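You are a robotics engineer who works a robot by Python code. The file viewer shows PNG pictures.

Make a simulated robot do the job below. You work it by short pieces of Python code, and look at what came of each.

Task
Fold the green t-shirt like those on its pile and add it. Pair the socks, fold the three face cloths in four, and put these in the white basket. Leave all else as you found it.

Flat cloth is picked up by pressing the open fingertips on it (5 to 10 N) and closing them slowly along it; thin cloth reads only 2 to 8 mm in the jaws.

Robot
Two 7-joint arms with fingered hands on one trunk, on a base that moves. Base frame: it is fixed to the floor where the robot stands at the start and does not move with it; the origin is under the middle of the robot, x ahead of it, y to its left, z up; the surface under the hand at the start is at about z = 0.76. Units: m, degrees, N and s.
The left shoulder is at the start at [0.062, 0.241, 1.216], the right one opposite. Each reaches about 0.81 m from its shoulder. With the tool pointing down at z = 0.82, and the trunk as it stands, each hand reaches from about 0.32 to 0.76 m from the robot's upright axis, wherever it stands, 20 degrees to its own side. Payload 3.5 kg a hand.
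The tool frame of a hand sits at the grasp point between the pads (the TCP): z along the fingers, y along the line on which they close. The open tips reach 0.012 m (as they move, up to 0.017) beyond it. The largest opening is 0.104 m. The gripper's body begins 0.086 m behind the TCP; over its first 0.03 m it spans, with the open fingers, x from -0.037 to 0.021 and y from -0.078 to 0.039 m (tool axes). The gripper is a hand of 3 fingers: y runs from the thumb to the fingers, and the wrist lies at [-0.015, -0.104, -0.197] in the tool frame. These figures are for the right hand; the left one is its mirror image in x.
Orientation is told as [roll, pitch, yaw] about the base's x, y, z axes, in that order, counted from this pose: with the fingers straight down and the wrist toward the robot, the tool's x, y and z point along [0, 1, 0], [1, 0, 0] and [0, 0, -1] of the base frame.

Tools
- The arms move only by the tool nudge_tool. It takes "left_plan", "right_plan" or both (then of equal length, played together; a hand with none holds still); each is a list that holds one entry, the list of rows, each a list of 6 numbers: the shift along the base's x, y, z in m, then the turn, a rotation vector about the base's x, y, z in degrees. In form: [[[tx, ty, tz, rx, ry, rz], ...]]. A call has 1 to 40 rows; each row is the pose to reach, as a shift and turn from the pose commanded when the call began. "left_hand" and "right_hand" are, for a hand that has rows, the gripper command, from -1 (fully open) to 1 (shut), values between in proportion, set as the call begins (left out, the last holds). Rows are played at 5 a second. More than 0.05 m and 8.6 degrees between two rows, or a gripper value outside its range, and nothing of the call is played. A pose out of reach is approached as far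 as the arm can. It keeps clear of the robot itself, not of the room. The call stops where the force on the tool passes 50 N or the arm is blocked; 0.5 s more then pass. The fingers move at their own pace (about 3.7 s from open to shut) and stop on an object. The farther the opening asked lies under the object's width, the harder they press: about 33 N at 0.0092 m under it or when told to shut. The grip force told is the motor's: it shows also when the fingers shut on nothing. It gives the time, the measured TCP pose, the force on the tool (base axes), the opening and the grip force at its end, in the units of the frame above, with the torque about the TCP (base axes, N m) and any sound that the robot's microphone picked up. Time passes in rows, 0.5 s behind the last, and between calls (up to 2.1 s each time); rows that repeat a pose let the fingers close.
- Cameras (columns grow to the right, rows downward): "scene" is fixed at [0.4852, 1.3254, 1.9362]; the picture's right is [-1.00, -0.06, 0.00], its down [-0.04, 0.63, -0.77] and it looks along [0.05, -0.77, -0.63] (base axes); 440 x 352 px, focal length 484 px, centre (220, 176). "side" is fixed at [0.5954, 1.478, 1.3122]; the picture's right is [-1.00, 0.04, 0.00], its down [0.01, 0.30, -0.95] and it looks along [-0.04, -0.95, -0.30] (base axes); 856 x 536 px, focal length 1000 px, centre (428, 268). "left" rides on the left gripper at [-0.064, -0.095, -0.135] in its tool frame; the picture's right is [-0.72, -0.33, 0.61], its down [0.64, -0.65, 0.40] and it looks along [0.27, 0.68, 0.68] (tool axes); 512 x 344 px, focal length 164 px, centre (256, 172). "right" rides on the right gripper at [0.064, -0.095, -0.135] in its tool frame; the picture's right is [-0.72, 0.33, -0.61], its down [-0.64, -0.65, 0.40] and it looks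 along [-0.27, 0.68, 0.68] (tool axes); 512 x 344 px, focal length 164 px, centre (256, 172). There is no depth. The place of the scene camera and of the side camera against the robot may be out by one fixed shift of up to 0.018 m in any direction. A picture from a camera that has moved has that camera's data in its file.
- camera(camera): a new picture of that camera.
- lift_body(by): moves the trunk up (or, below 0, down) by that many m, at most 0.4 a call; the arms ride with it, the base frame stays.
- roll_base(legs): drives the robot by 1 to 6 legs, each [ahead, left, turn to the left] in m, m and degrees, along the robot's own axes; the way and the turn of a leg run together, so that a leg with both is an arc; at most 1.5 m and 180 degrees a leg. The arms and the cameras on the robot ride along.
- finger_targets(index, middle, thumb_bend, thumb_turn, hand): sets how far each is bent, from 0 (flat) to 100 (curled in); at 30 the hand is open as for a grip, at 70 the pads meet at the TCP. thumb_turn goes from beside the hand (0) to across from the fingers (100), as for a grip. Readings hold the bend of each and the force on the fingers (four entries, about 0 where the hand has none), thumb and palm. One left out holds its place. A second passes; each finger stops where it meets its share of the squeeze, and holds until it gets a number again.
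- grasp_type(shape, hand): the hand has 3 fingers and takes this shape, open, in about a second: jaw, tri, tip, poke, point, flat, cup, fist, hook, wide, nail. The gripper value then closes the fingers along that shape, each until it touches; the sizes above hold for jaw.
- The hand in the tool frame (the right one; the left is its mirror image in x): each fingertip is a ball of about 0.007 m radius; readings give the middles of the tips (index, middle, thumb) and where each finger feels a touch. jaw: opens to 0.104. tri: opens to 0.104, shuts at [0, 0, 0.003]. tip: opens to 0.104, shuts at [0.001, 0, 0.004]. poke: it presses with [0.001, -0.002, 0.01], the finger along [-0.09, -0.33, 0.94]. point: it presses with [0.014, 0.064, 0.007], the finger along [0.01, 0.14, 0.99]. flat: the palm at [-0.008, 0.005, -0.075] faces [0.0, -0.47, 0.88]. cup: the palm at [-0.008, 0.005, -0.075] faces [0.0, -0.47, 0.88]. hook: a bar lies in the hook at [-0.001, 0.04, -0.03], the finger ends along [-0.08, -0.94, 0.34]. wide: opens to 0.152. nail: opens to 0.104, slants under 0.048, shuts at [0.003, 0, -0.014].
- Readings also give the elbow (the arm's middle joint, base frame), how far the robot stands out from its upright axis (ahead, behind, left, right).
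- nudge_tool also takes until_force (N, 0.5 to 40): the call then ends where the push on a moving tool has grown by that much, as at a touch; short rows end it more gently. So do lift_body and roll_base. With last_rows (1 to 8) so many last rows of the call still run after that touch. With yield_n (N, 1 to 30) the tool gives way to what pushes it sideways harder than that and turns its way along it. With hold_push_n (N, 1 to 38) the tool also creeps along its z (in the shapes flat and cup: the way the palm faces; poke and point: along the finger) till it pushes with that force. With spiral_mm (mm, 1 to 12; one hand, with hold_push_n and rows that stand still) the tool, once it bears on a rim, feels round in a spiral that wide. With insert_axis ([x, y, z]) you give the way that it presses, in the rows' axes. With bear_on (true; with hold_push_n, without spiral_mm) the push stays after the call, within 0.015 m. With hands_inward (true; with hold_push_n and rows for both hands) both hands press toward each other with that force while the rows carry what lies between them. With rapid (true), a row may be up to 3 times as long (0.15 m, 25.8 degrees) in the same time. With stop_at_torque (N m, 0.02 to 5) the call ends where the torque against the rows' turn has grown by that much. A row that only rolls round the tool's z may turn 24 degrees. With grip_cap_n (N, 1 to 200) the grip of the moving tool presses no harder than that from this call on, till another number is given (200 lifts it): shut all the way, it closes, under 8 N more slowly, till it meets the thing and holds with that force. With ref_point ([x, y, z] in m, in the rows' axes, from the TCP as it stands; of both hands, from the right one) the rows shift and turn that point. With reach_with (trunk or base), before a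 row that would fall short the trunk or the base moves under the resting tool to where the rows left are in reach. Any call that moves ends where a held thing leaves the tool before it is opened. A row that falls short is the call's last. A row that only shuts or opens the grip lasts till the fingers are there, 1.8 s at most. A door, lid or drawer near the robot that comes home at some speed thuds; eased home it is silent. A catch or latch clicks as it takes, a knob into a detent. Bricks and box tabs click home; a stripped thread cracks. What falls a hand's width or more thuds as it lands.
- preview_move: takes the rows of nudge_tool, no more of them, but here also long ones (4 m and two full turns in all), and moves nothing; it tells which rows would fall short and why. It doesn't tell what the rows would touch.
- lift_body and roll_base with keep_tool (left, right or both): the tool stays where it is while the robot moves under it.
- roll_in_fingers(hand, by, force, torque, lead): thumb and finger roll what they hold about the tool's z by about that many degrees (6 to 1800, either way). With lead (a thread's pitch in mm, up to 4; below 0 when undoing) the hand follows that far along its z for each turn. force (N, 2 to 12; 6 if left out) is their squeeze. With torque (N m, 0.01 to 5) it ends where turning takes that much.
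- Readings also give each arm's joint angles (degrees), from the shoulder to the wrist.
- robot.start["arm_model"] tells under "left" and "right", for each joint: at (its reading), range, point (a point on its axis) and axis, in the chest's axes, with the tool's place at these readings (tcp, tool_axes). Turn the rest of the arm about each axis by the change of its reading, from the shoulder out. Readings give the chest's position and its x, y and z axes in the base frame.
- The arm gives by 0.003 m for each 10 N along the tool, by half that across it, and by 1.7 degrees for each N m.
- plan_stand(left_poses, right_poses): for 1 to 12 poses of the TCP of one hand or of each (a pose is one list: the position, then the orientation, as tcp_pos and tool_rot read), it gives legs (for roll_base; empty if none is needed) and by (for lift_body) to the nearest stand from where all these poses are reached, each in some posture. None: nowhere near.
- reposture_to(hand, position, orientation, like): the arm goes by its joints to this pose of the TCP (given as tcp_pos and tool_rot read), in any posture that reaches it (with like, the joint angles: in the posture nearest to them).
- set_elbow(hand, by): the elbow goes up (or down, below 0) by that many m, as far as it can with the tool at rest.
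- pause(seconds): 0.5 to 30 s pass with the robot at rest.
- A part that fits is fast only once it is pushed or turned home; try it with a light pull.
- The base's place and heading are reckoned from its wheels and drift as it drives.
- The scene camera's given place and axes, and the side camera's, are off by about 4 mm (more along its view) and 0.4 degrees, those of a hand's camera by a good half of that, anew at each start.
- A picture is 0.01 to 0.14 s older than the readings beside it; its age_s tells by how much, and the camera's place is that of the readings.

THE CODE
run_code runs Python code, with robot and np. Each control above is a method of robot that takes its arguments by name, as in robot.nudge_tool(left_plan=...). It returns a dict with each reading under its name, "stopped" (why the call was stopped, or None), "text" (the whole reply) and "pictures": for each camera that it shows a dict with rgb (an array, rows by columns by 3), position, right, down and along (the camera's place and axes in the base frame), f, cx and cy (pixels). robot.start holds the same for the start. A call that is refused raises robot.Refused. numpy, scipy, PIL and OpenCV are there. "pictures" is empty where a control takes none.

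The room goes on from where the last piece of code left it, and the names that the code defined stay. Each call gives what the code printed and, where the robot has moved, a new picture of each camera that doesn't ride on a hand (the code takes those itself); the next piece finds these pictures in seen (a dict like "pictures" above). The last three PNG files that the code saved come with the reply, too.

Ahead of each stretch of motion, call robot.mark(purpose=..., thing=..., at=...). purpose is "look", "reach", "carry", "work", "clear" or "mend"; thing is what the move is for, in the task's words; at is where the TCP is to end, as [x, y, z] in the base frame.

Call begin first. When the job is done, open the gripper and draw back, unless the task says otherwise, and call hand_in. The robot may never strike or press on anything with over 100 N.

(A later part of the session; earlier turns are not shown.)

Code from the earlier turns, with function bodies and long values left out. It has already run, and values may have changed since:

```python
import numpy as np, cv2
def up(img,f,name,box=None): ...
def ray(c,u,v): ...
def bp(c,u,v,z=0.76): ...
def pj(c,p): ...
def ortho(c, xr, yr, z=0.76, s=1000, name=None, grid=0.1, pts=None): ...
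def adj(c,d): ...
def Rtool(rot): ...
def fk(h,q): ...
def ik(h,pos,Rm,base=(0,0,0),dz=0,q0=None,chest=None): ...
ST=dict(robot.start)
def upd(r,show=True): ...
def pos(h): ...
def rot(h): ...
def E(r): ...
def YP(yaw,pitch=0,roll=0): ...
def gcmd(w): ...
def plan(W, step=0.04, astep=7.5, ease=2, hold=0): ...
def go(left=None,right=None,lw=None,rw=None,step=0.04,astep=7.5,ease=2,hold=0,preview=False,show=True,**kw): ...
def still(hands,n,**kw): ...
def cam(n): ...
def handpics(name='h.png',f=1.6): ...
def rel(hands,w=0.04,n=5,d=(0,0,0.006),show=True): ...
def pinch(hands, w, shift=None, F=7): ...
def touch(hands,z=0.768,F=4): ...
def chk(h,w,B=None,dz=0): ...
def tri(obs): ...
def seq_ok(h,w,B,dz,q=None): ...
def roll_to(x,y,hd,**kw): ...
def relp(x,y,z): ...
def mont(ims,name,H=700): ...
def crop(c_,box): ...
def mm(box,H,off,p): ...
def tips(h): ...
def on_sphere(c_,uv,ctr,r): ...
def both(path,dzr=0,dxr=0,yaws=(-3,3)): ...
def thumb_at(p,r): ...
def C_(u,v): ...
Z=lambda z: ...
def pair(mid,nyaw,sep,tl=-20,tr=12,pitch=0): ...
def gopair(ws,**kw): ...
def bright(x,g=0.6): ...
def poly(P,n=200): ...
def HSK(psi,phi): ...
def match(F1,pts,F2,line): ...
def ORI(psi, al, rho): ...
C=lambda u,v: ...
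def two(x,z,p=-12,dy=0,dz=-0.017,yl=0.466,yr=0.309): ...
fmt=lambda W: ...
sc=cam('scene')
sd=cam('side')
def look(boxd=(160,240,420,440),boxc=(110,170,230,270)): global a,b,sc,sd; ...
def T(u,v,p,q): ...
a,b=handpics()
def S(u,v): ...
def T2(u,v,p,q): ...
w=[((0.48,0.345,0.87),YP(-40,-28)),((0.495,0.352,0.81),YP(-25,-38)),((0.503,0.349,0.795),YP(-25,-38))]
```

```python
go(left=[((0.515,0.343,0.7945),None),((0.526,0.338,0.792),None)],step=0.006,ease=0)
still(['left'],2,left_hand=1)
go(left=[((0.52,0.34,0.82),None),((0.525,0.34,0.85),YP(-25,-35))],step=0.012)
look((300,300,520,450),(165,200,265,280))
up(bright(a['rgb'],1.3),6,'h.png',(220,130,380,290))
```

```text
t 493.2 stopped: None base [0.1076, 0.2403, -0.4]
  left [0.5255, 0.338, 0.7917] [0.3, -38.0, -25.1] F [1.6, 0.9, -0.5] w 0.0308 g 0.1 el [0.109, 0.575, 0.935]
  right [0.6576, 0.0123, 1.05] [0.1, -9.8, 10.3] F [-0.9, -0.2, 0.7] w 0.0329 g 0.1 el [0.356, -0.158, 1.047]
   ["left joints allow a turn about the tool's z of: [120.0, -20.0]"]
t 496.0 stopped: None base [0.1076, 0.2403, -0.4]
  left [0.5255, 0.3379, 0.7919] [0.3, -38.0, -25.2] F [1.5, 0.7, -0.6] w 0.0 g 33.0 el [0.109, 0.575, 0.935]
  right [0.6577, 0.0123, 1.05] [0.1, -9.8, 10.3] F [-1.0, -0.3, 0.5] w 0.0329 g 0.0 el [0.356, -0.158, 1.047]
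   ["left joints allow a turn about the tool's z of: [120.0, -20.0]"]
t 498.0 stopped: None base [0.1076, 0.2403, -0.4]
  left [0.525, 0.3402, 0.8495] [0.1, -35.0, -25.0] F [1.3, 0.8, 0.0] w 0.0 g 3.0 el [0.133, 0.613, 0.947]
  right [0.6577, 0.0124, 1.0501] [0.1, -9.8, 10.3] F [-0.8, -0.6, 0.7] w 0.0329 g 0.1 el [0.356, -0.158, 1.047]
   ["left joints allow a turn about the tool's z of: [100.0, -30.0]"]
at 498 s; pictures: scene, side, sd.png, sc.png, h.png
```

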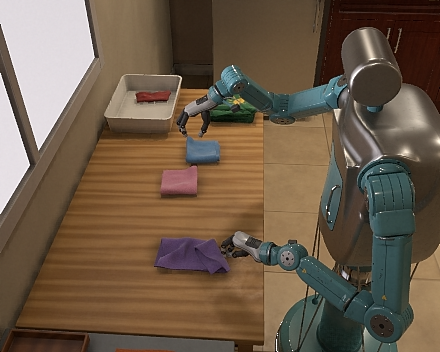

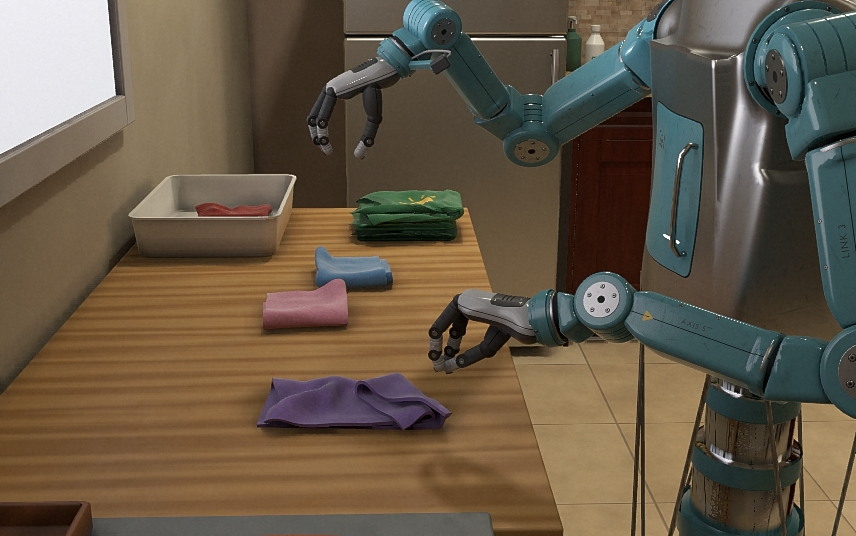

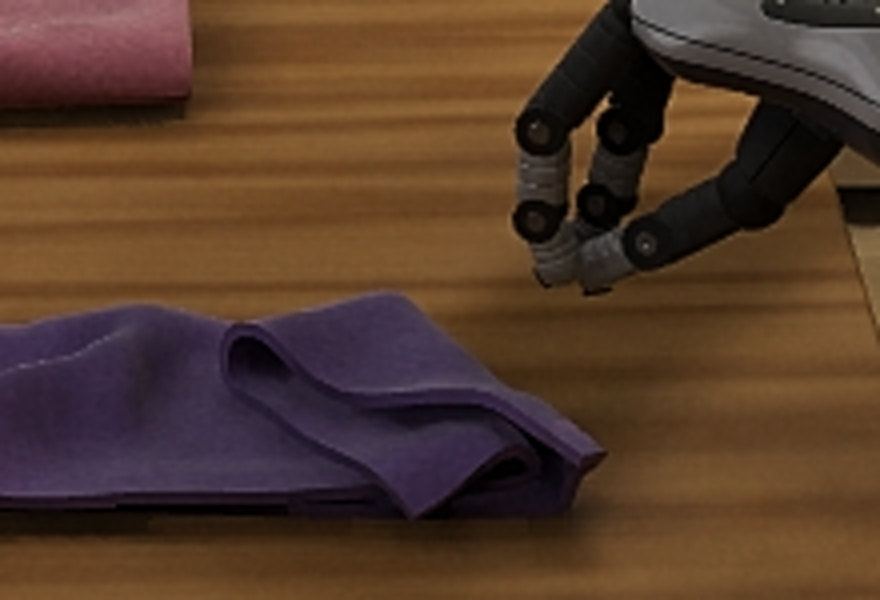

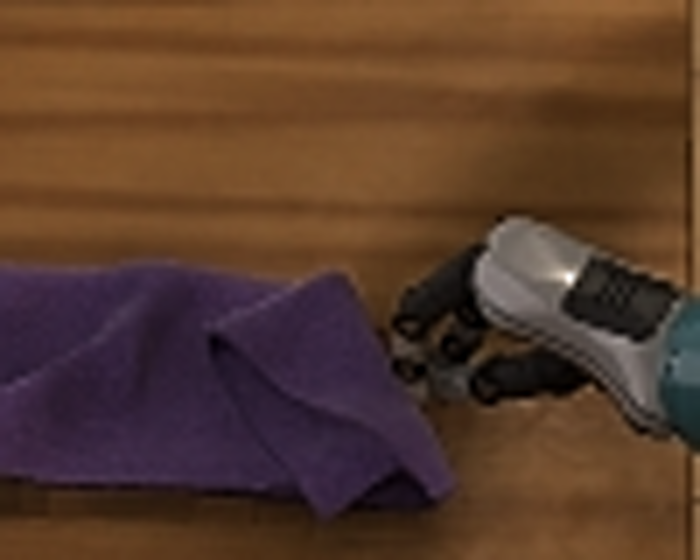

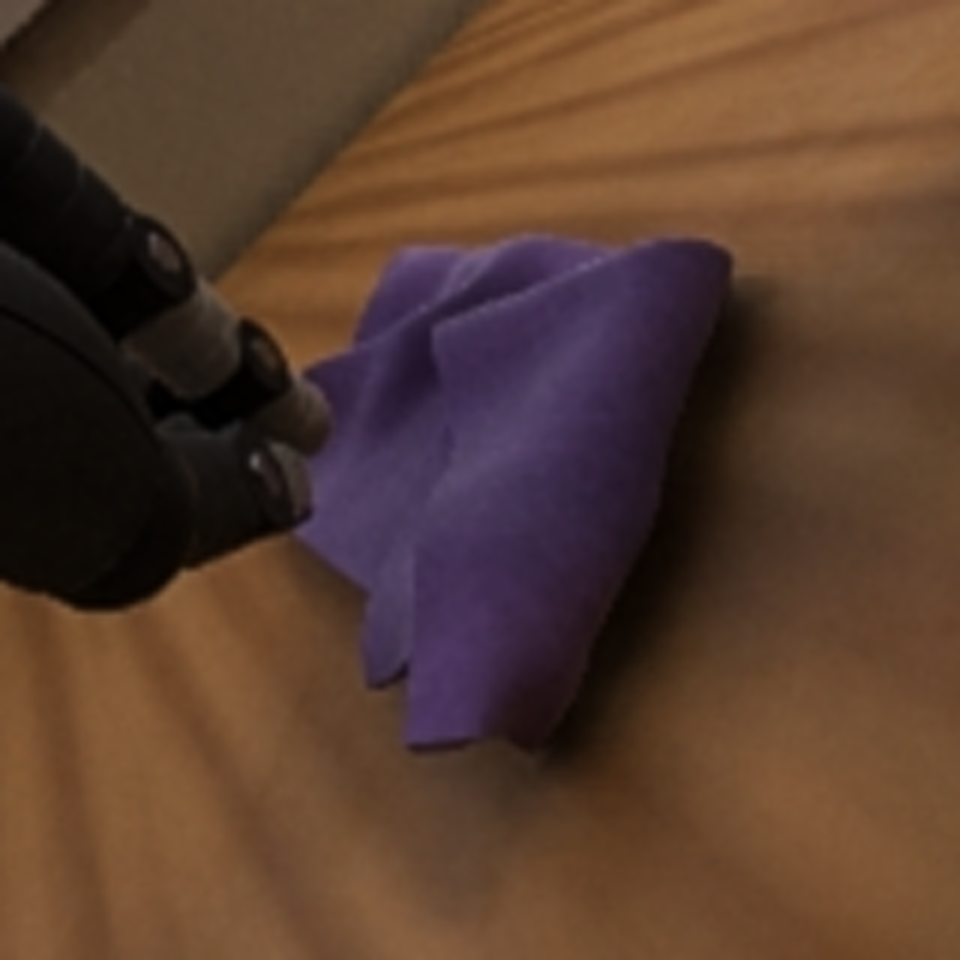

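```python
up(bright(sd['rgb'],1.8),12,'sd.png',(250,365,360,440)); up(bright(sc['rgb'],1.6),18,'sc.png',(148,230,208,280)); up(bright(b['rgb'],1.6),8,'h.png',(0,40,140,170))
```

```text
at 498 s; pictures: sd.png, sc.png, h.png
```

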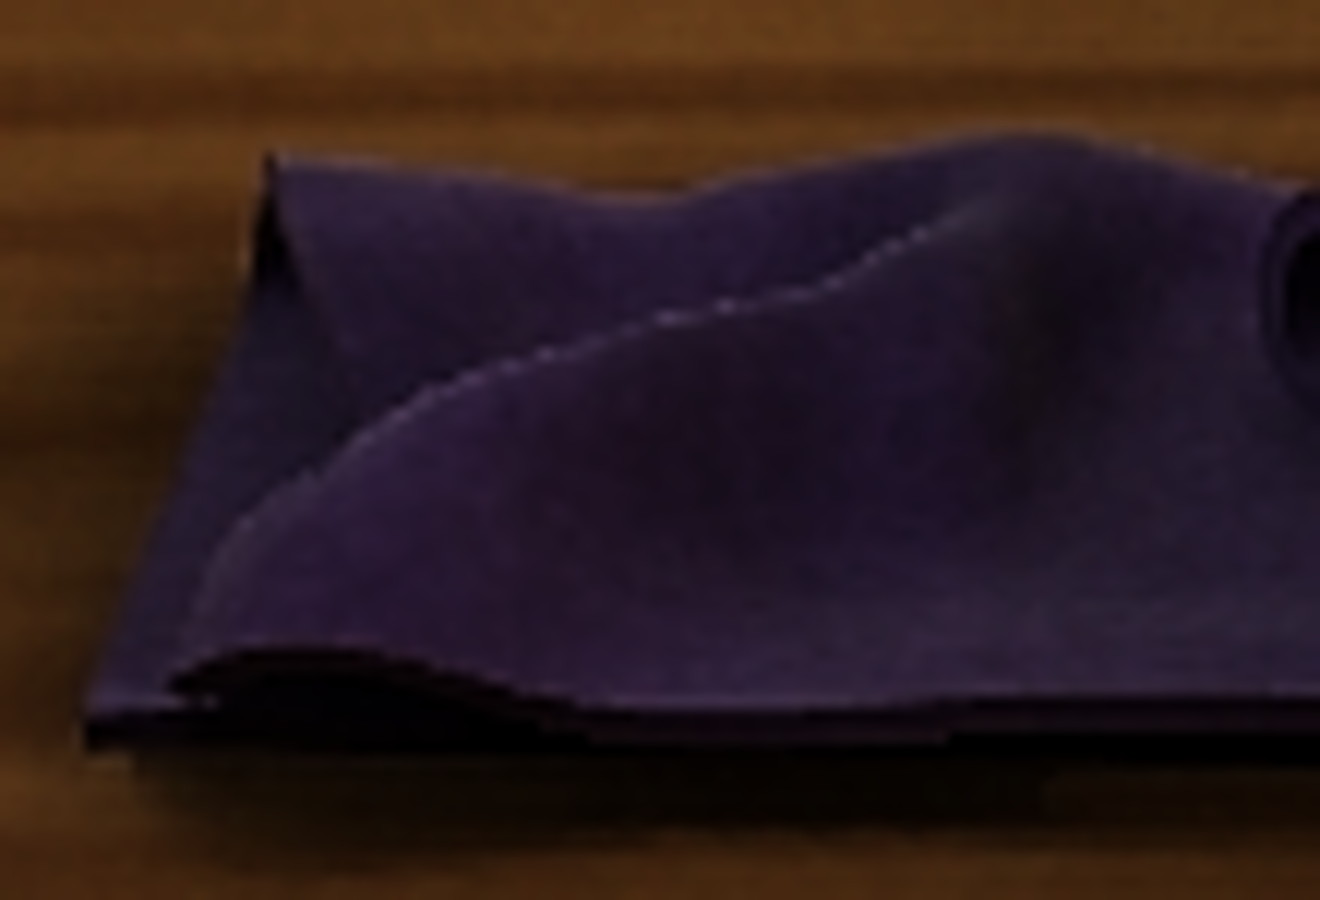

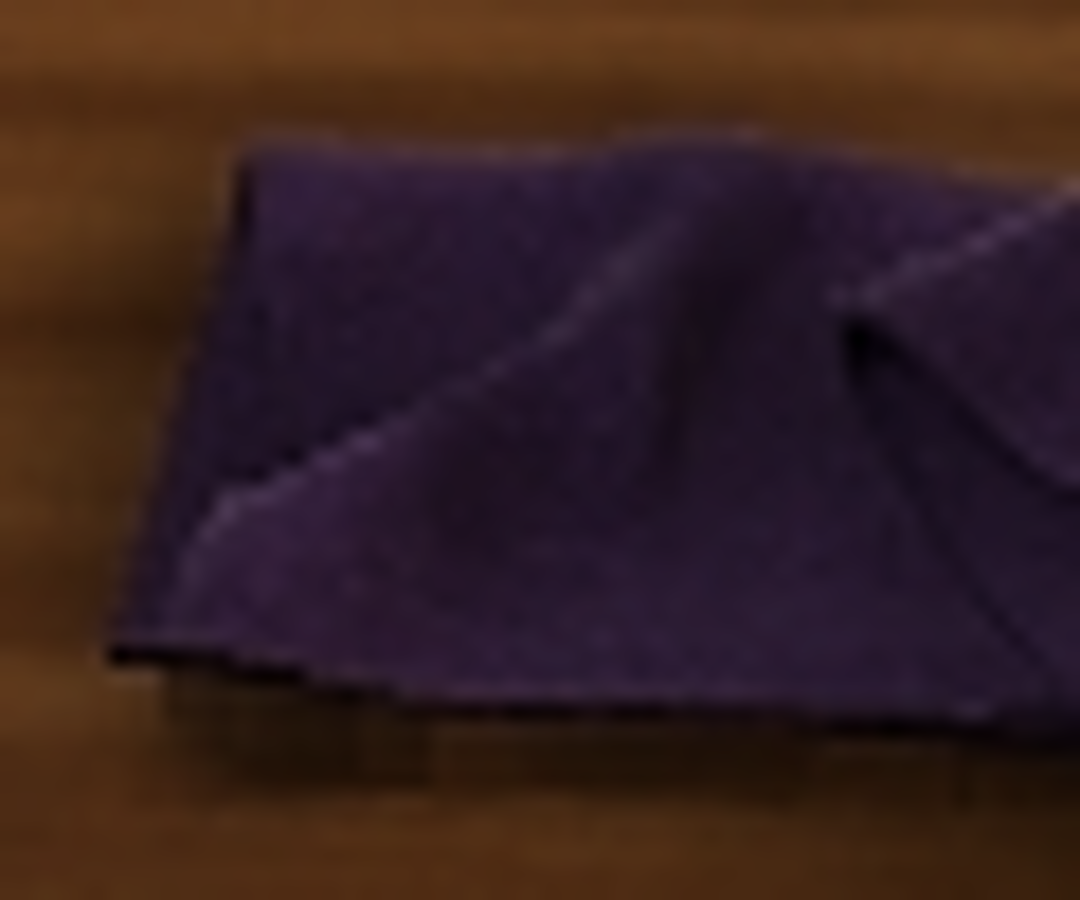

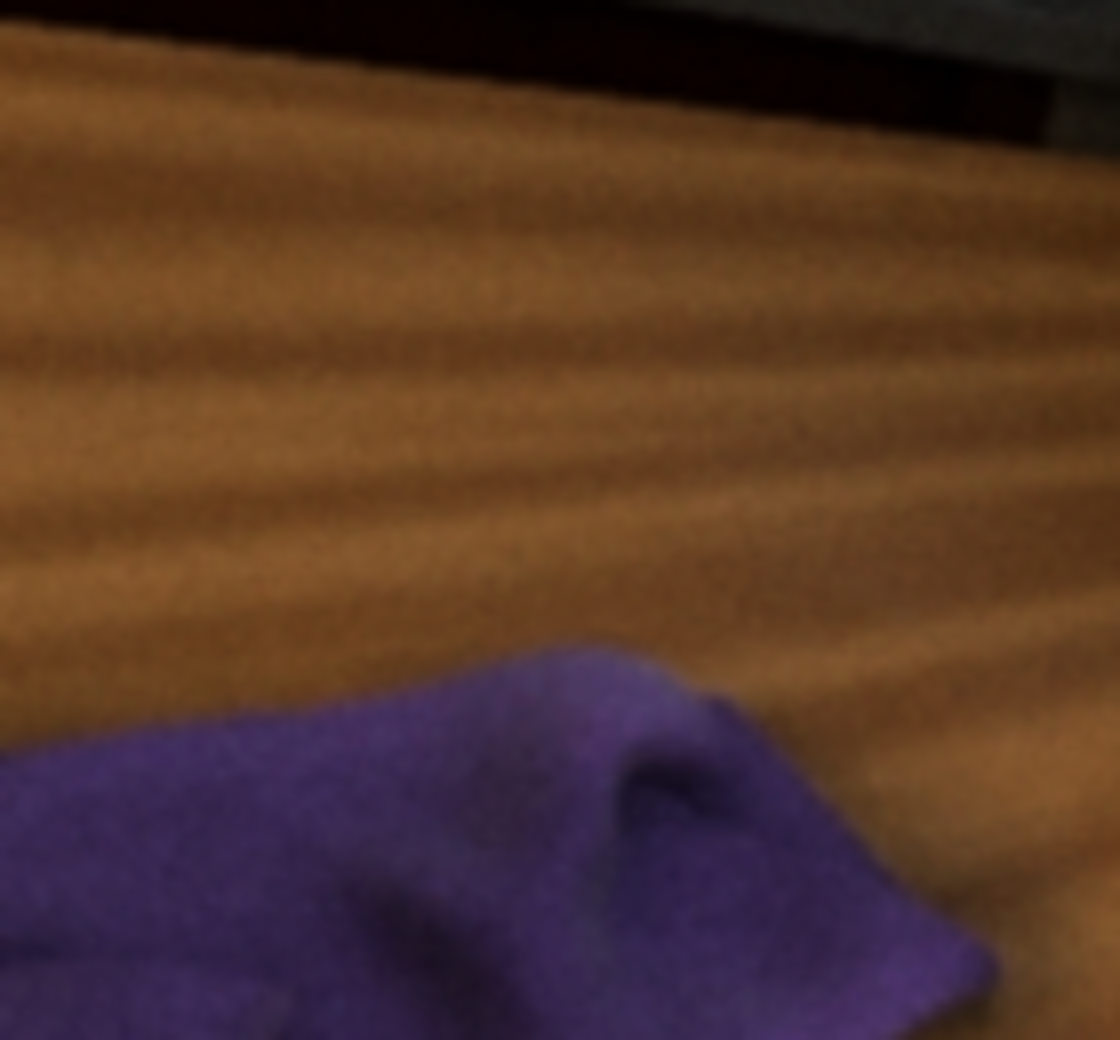

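```python
def T3(u,v,p,q): return tri([(sd,(250+u/12,365+v/12)),(sc,(148+p/18,230+q/18))])
print('c3',T3(172,685,170,640)); print('c4',T3(88,730,110,655))
for (u,v,p,q) in [(235,525,205,530),(400,410,330,455),(550,350,430,405),(730,305,560,330)]: print(T3(u,v,p,q))
print('mouth',tri([(sc,(148+215/18,230+505/18)),(b,(680/8,40+745/8))]))
w=[((0.62,0.335,0.87),YP(-40,-15)),((0.715,0.32,0.84),YP(-55,-3)),((0.722,0.314,0.80),YP(-55,0))]
go(left=w+[((0.722,0.314,0.782),None)],preview=True)
```

```text
c3 (array([0.7479, 0.3383, 0.771 ]), [np.float64(0.8), np.float64(0.3)])
c4 (array([0.7578, 0.3383, 0.7663]), [np.float64(0.0), np.float64(0.0)])
(array([0.743 , 0.3222, 0.7814]), [np.float64(0.5), np.float64(0.2)])
(array([0.7247, 0.3093, 0.7879]), [np.float64(2.3), np.float64(0.9)])
(array([0.7093, 0.2979, 0.7892]), [np.float64(2.8), np.float64(1.1)])
(array([0.691 , 0.2733, 0.7828]), [np.float64(3.7), np.float64(1.5)])
mouth (array([0.7373, 0.3158, 0.7777]), [np.float64(1.6), np.float64(3.1)])
10 rows every row is in reach
left fingertips at the last pose, as now bent (base frame): [[0.717, 0.309, 0.778], [0.734, 0.319, 0.778], [0.721, 0.32, 0.78]]
at 498 s; pictures: scene, side
```

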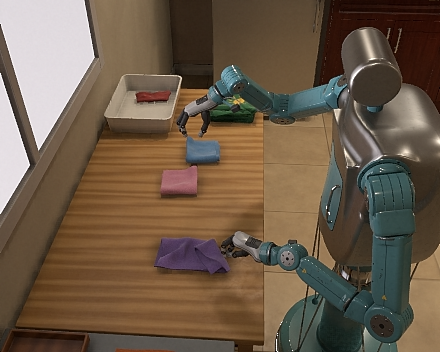

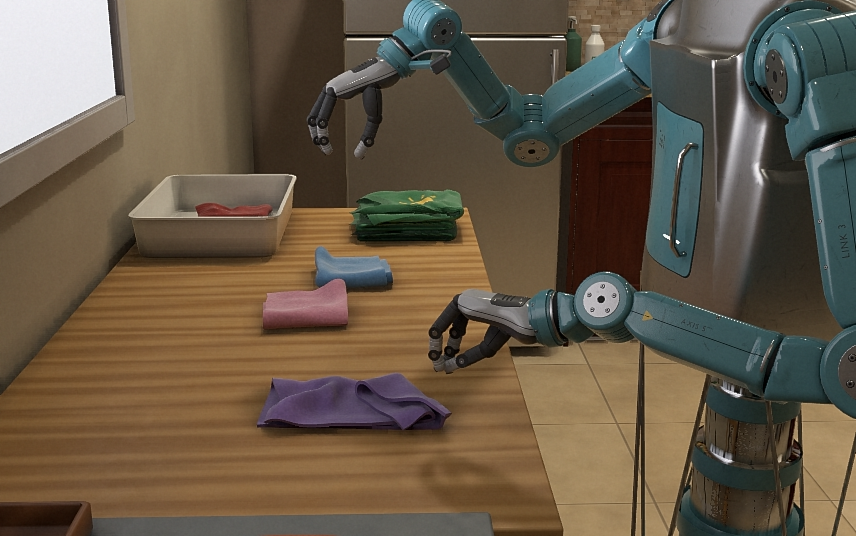

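```python
robot.mark(purpose='mend',thing='purple face cloth',at=[0.725,0.315,0.779])
go(left=[((0.62,0.335,0.865),YP(-40,-15)),((0.715,0.32,0.835),YP(-55,-3)),((0.725,0.315,0.80),YP(-55,0))],lw=0.038,step=0.03)
go(left=[((0.725,0.315,0.779),None)],step=0.006,ease=0,until_force=4)
print(tips('left').round(4))
look((220,330,440,450),(140,200,240,280))
up(bright(a['rgb'],1.3),6,'h.png',(200,120,360,280))
```

```text
t 500.8 stopped: None base [0.1076, 0.2404, -0.4]
  left [0.7253, 0.3151, 0.8002] [-0.3, -0.2, -55.2] F [1.2, -0.8, -0.4] w 0.0371 g 0.0 el [0.424, 0.505, 1.067]
  right [0.6577, 0.0123, 1.0501] [0.1, -9.8, 10.3] F [-1.3, 0.0, 0.3] w 0.0329 g 0.1 el [0.356, -0.158, 1.047]
   ["left joints allow a turn about the tool's z of: [10.0, -100.0]"]
t 502.1 stopped: None base [0.1076, 0.2403, -0.4]
  left [0.7247, 0.3145, 0.7795] [-0.2, -0.2, -55.2] F [0.2, -0.3, 0.5] w 0.0371 g 0.0 el [0.424, 0.488, 1.065]
  right [0.6577, 0.0122, 1.05] [0.1, -9.8, 10.3] F [-1.3, -0.2, 0.7] w 0.0329 g 0.0 el [0.356, -0.158, 1.047]
   ["left joints allow a turn about the tool's z of: [0.0, 0.0]"]
[[0.7349 0.2897 0.7762]
 [0.7496 0.2999 0.7755]
 [0.71   0.3372 0.776 ]]
at 502 s; pictures: scene, side, sd.png, sc.png, h.png
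```

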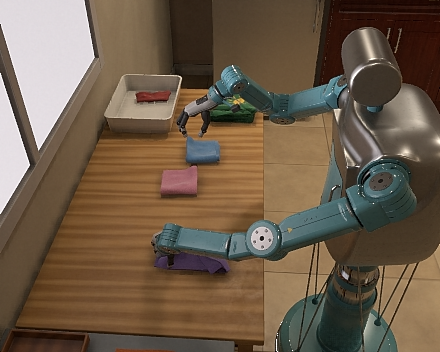

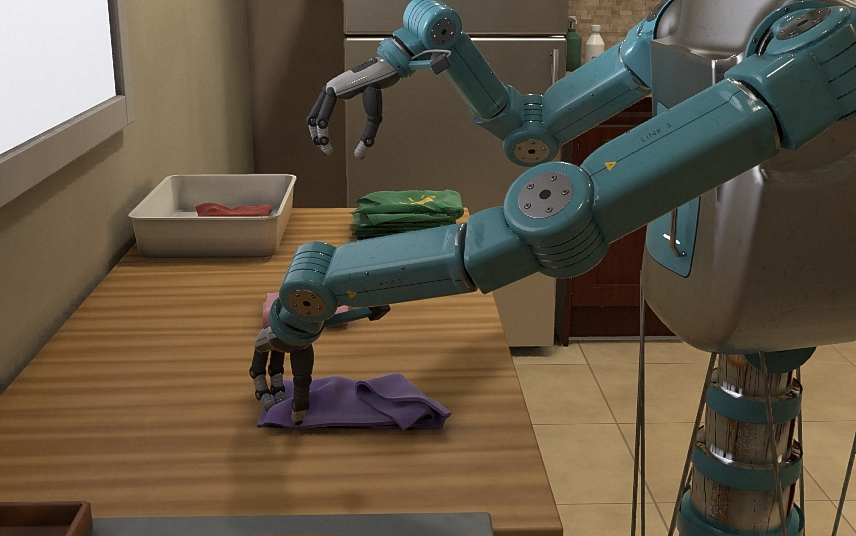

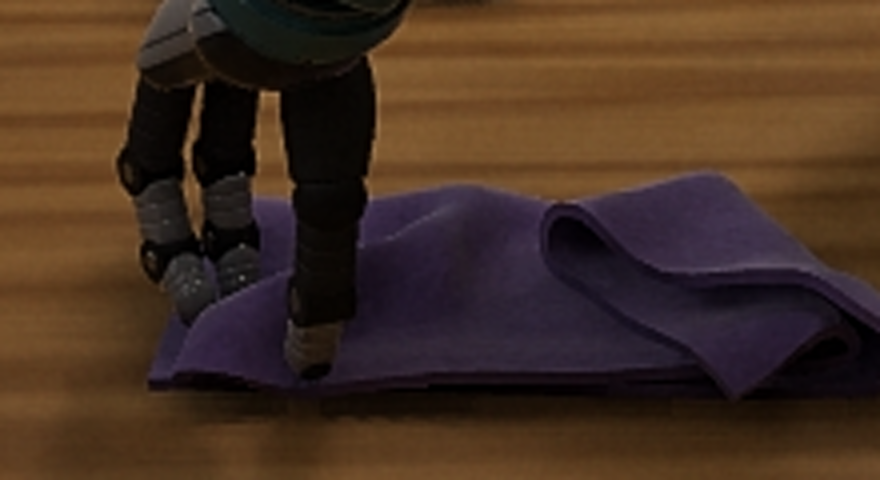

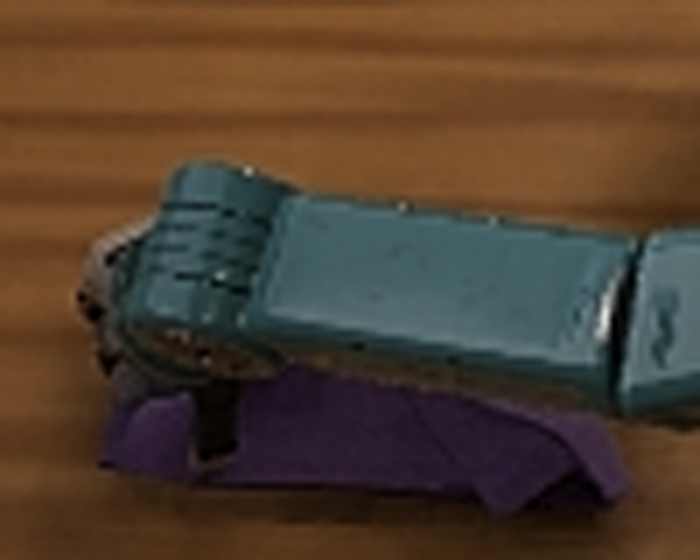

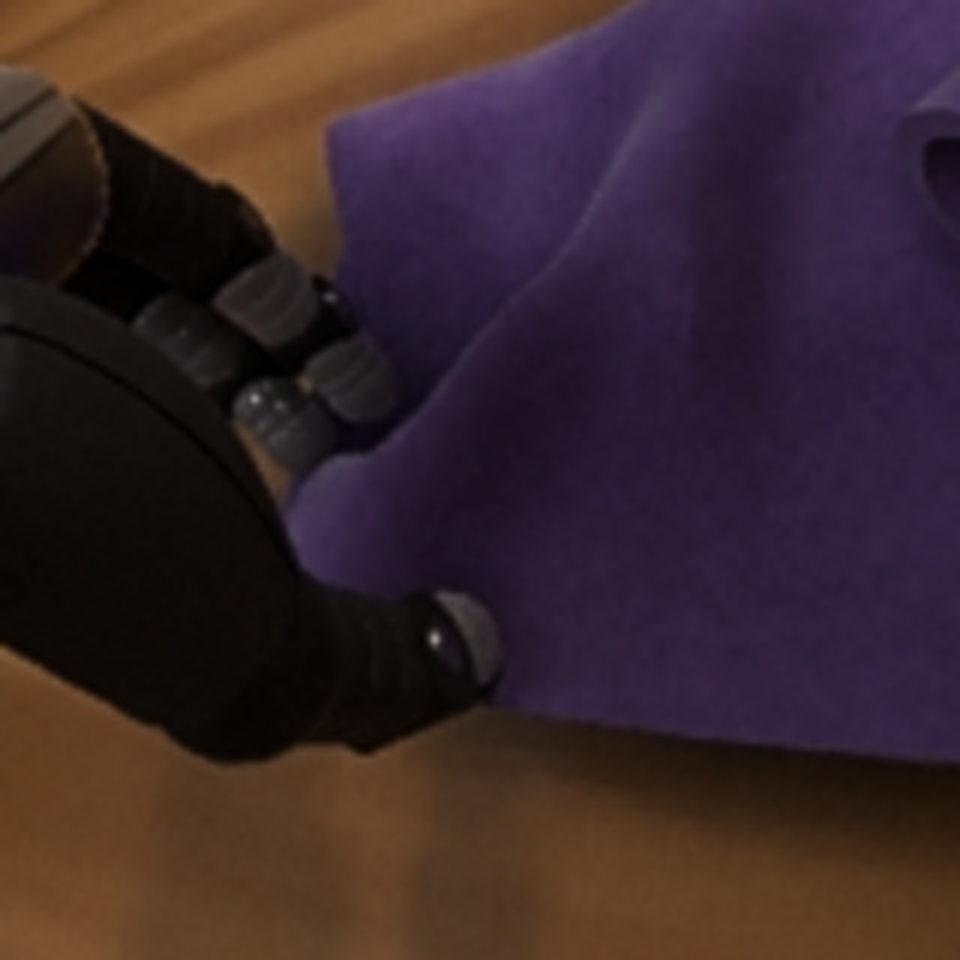

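```python
p=pos('left')
go(left=[(p+[0,0,-0.0017],None)],step=0.002,ease=0,left_hand=1,hold=2)
if ST['left_grip force']<20 if 'left_grip force' in ST else False: still(['left'],2,left_hand=1)
go(left=[(p+[-0.003,-0.003,0.02],None),(p+[-0.012,-0.012,0.06],YP(-52,-6))],step=0.012)
look((220,300,440,450),(140,200,240,280))
```

```text
t 503.1 stopped: None base [0.1076, 0.2403, -0.4]
  left [0.7247, 0.3148, 0.778] [-0.2, -0.2, -55.1] F [0.9, 0.1, 1.3] w 0.0115 g 0.1 el [0.424, 0.487, 1.065]
  right [0.6576, 0.0123, 1.05] [0.1, -9.8, 10.3] F [-1.1, 0.0, 0.5] w 0.0329 g 0.0 el [0.356, -0.158, 1.047]
   ["left joints allow a turn about the tool's z of: [0.0, 0.0]"]
t 505.0 stopped: None base [0.1076, 0.2403, -0.4]
  left [0.7129, 0.3026, 0.8393] [0.0, -5.8, -51.8] F [0.7, 0.2, -0.3] w 0.0 g 33.0 el [0.408, 0.551, 1.055]
  right [0.6577, 0.0123, 1.0499] [0.1, -9.8, 10.3] F [-1.3, -0.3, 0.2] w 0.0329 g 0.1 el [0.356, -0.158, 1.047]
   ["left joints allow a turn about the tool's z of: [30.0, -120.0]"]
at 505 s; pictures: scene, side, sd.png, sc.png, h.png
```

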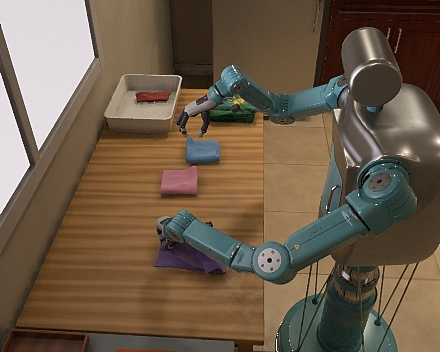

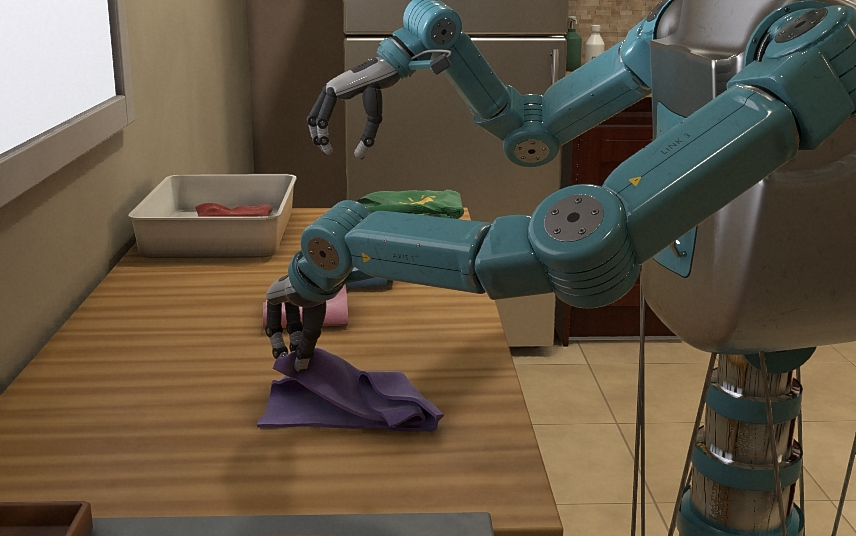

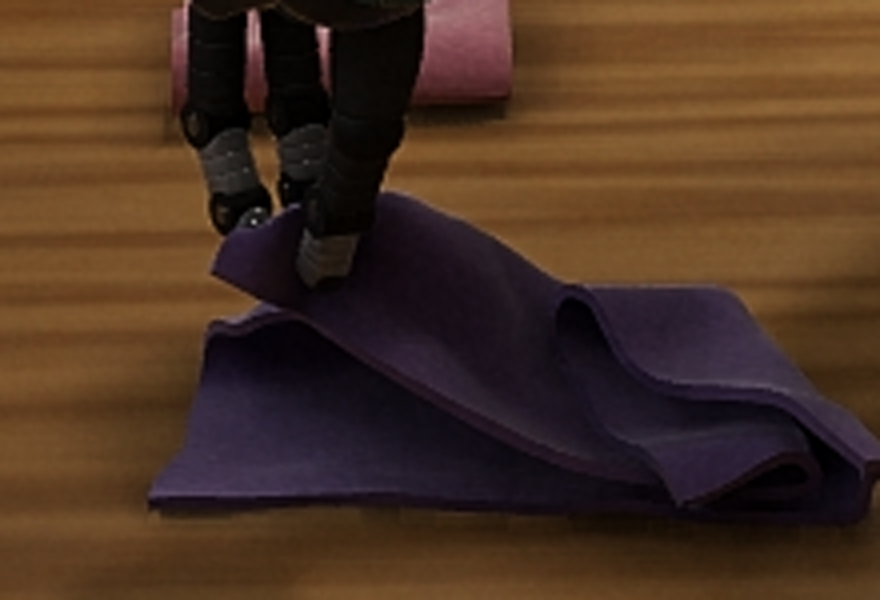

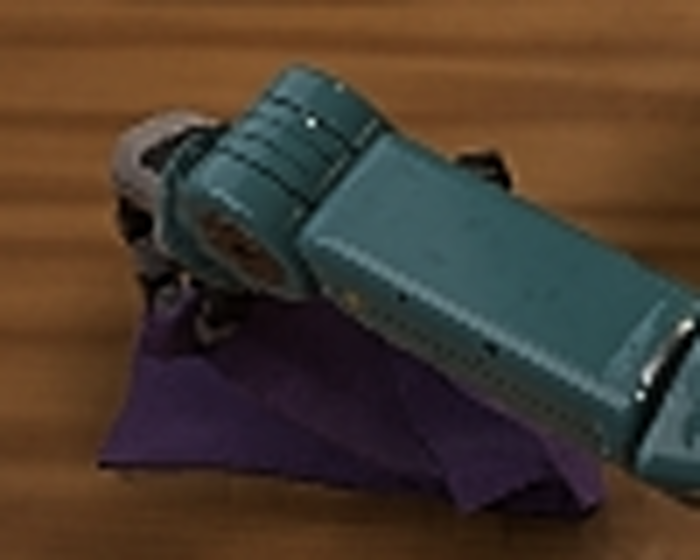

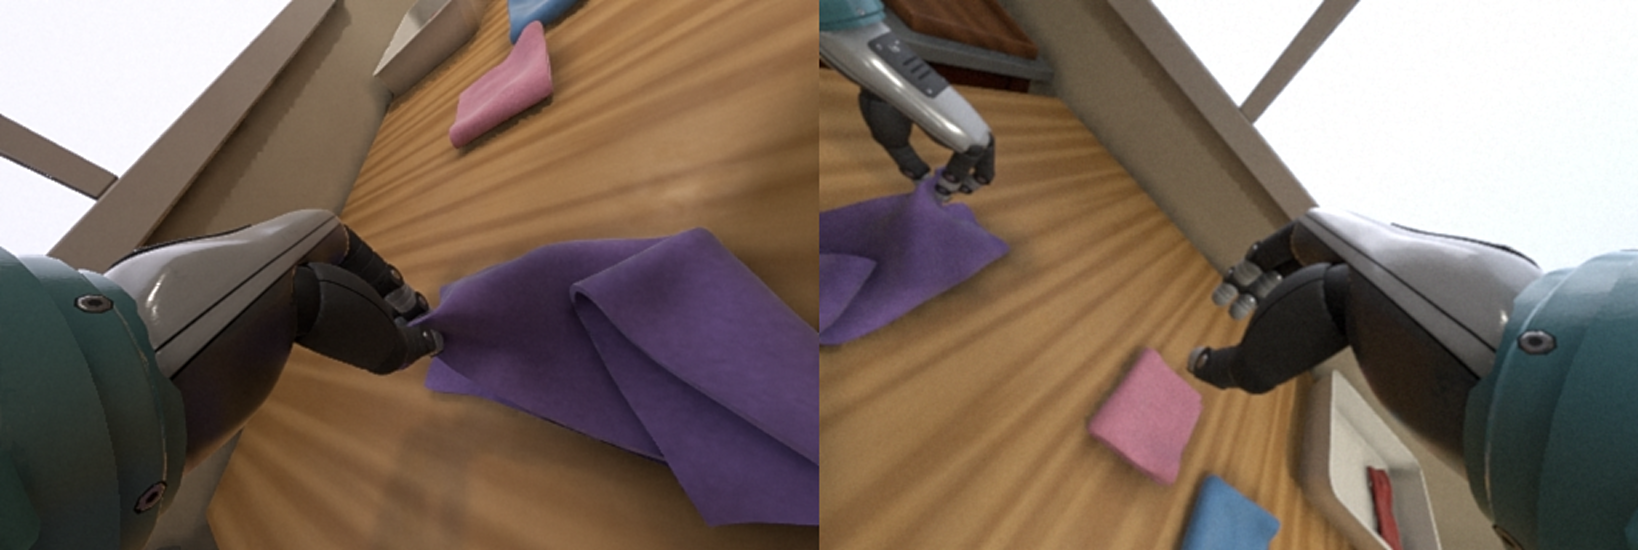

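```python
robot.mark(purpose='mend',thing='purple face cloth',at=[0.72,0.22,1.15])
go(left=[((0.70,0.27,0.92),YP(-48,-12)),((0.70,0.25,1.03),YP(-45,-18)),((0.72,0.23,1.15),YP(-45,-25))],step=0.022)
look((200,40,480,440),(130,130,240,280))
up(bright(sd['rgb'],1.4),2.5,'sd.png',(170,30,500,440))
```

```text
t 508.8 stopped: None base [0.1076, 0.2403, -0.4]
  left [0.7194, 0.23, 1.1496] [0.1, -25.0, -45.1] F [0.4, 0.5, -0.2] w 0.0 g 32.6 el [0.448, 0.554, 1.147]
  right [0.6577, 0.0123, 1.05] [0.1, -9.8, 10.3] F [-1.2, -0.7, 0.7] w 0.0329 g 0.1 el [0.356, -0.158, 1.047]
   ["left joints allow a turn about the tool's z of: [70.0, -130.0]"]
at 510 s; pictures: scene, side, sc.png, h.png, sd.png
```

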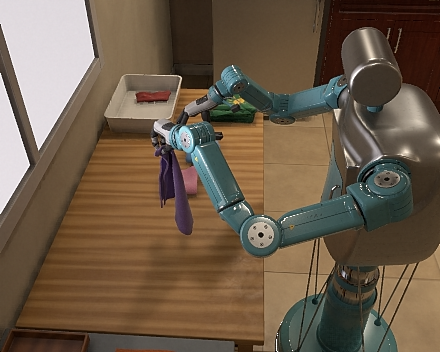

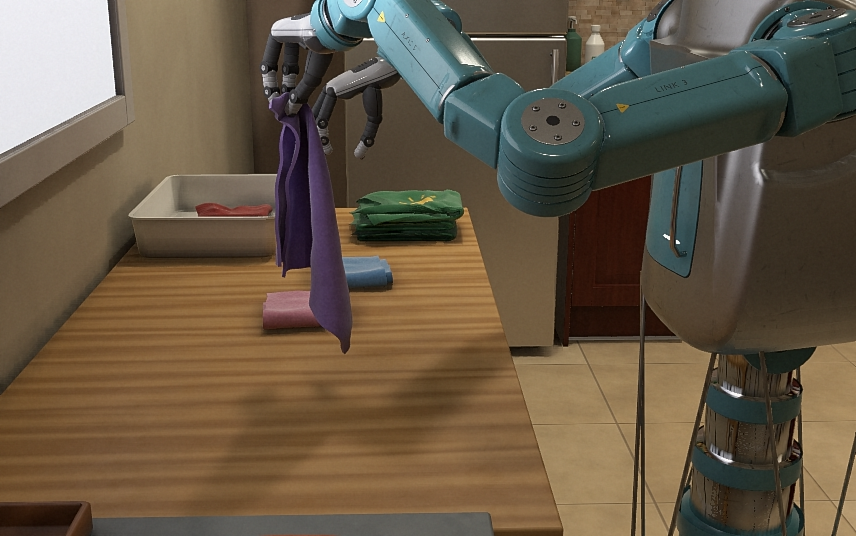

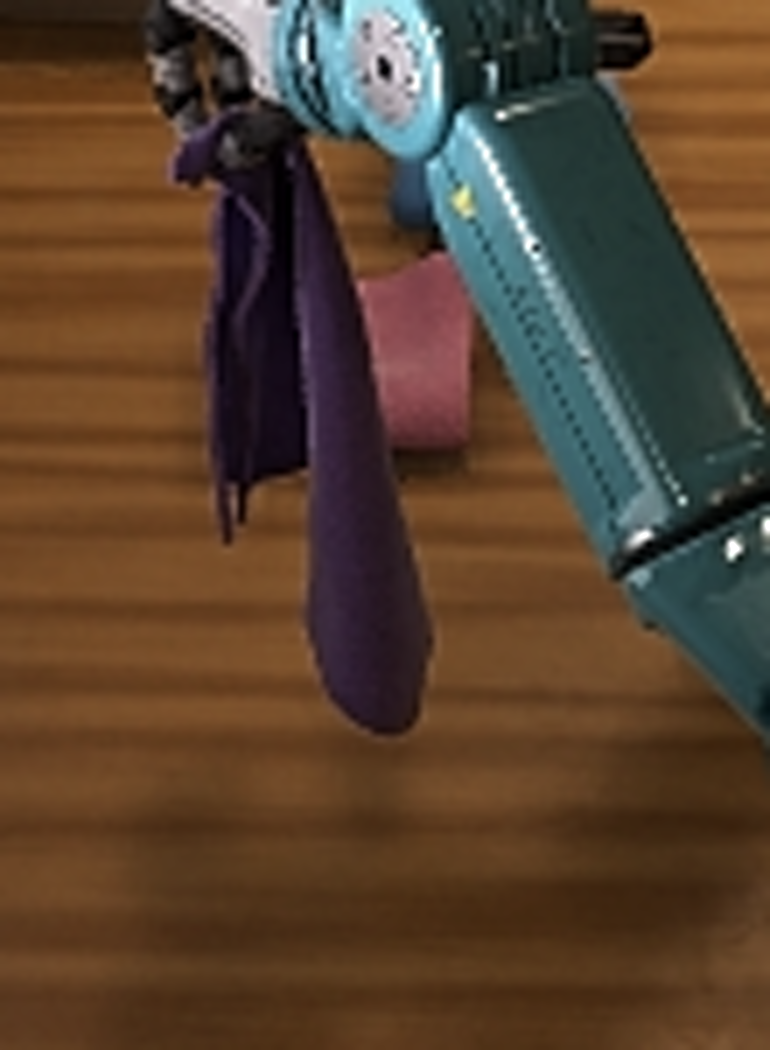

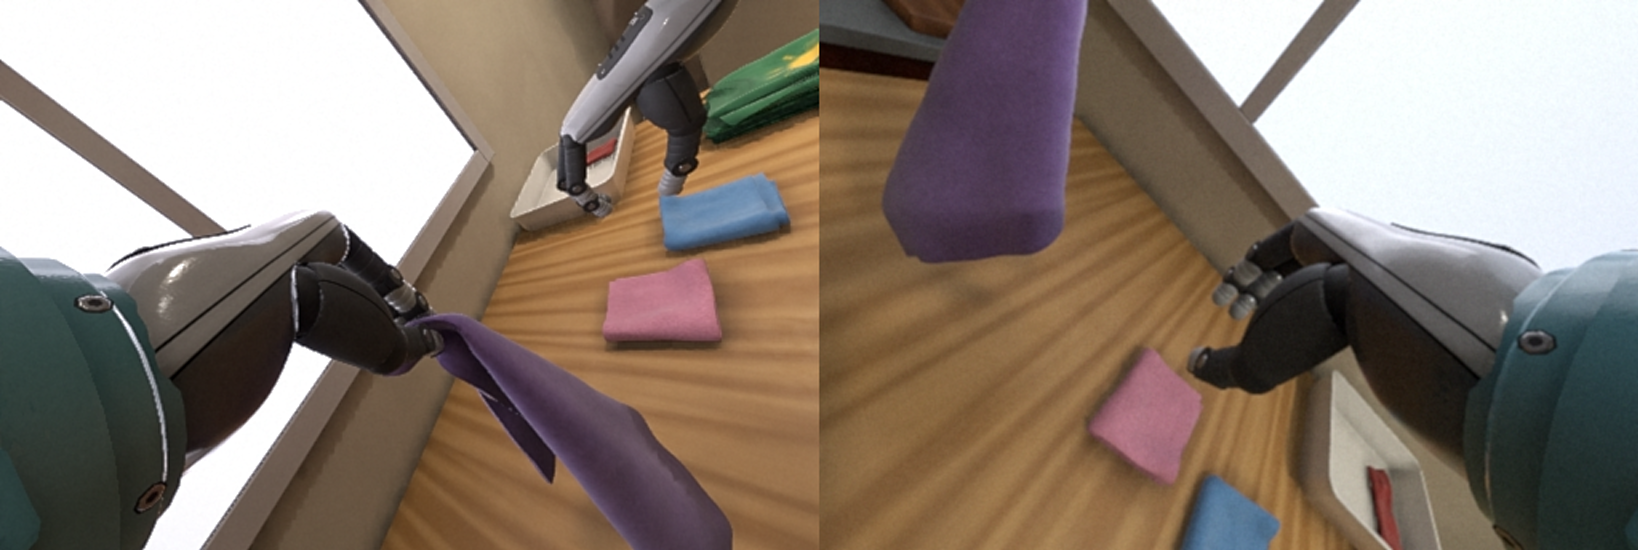

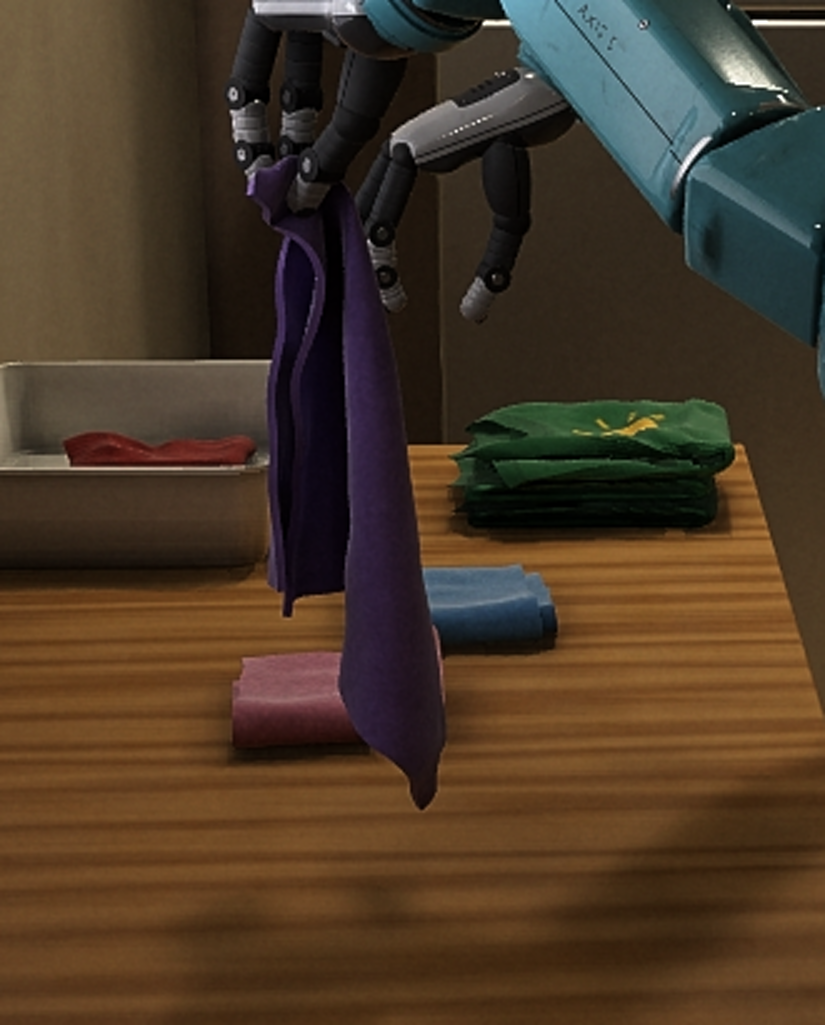

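```python
up(bright(sd['rgb'],2.0),7,'sd.png',(250,170,380,360)); up(bright(sc['rgb'],1.8),16,'sc.png',(150,170,205,240)); up(bright(a['rgb'],1.6),6,'h.png',(250,180,470,344))
```

```text
at 510 s; pictures: sd.png, sc.png, h.png
```

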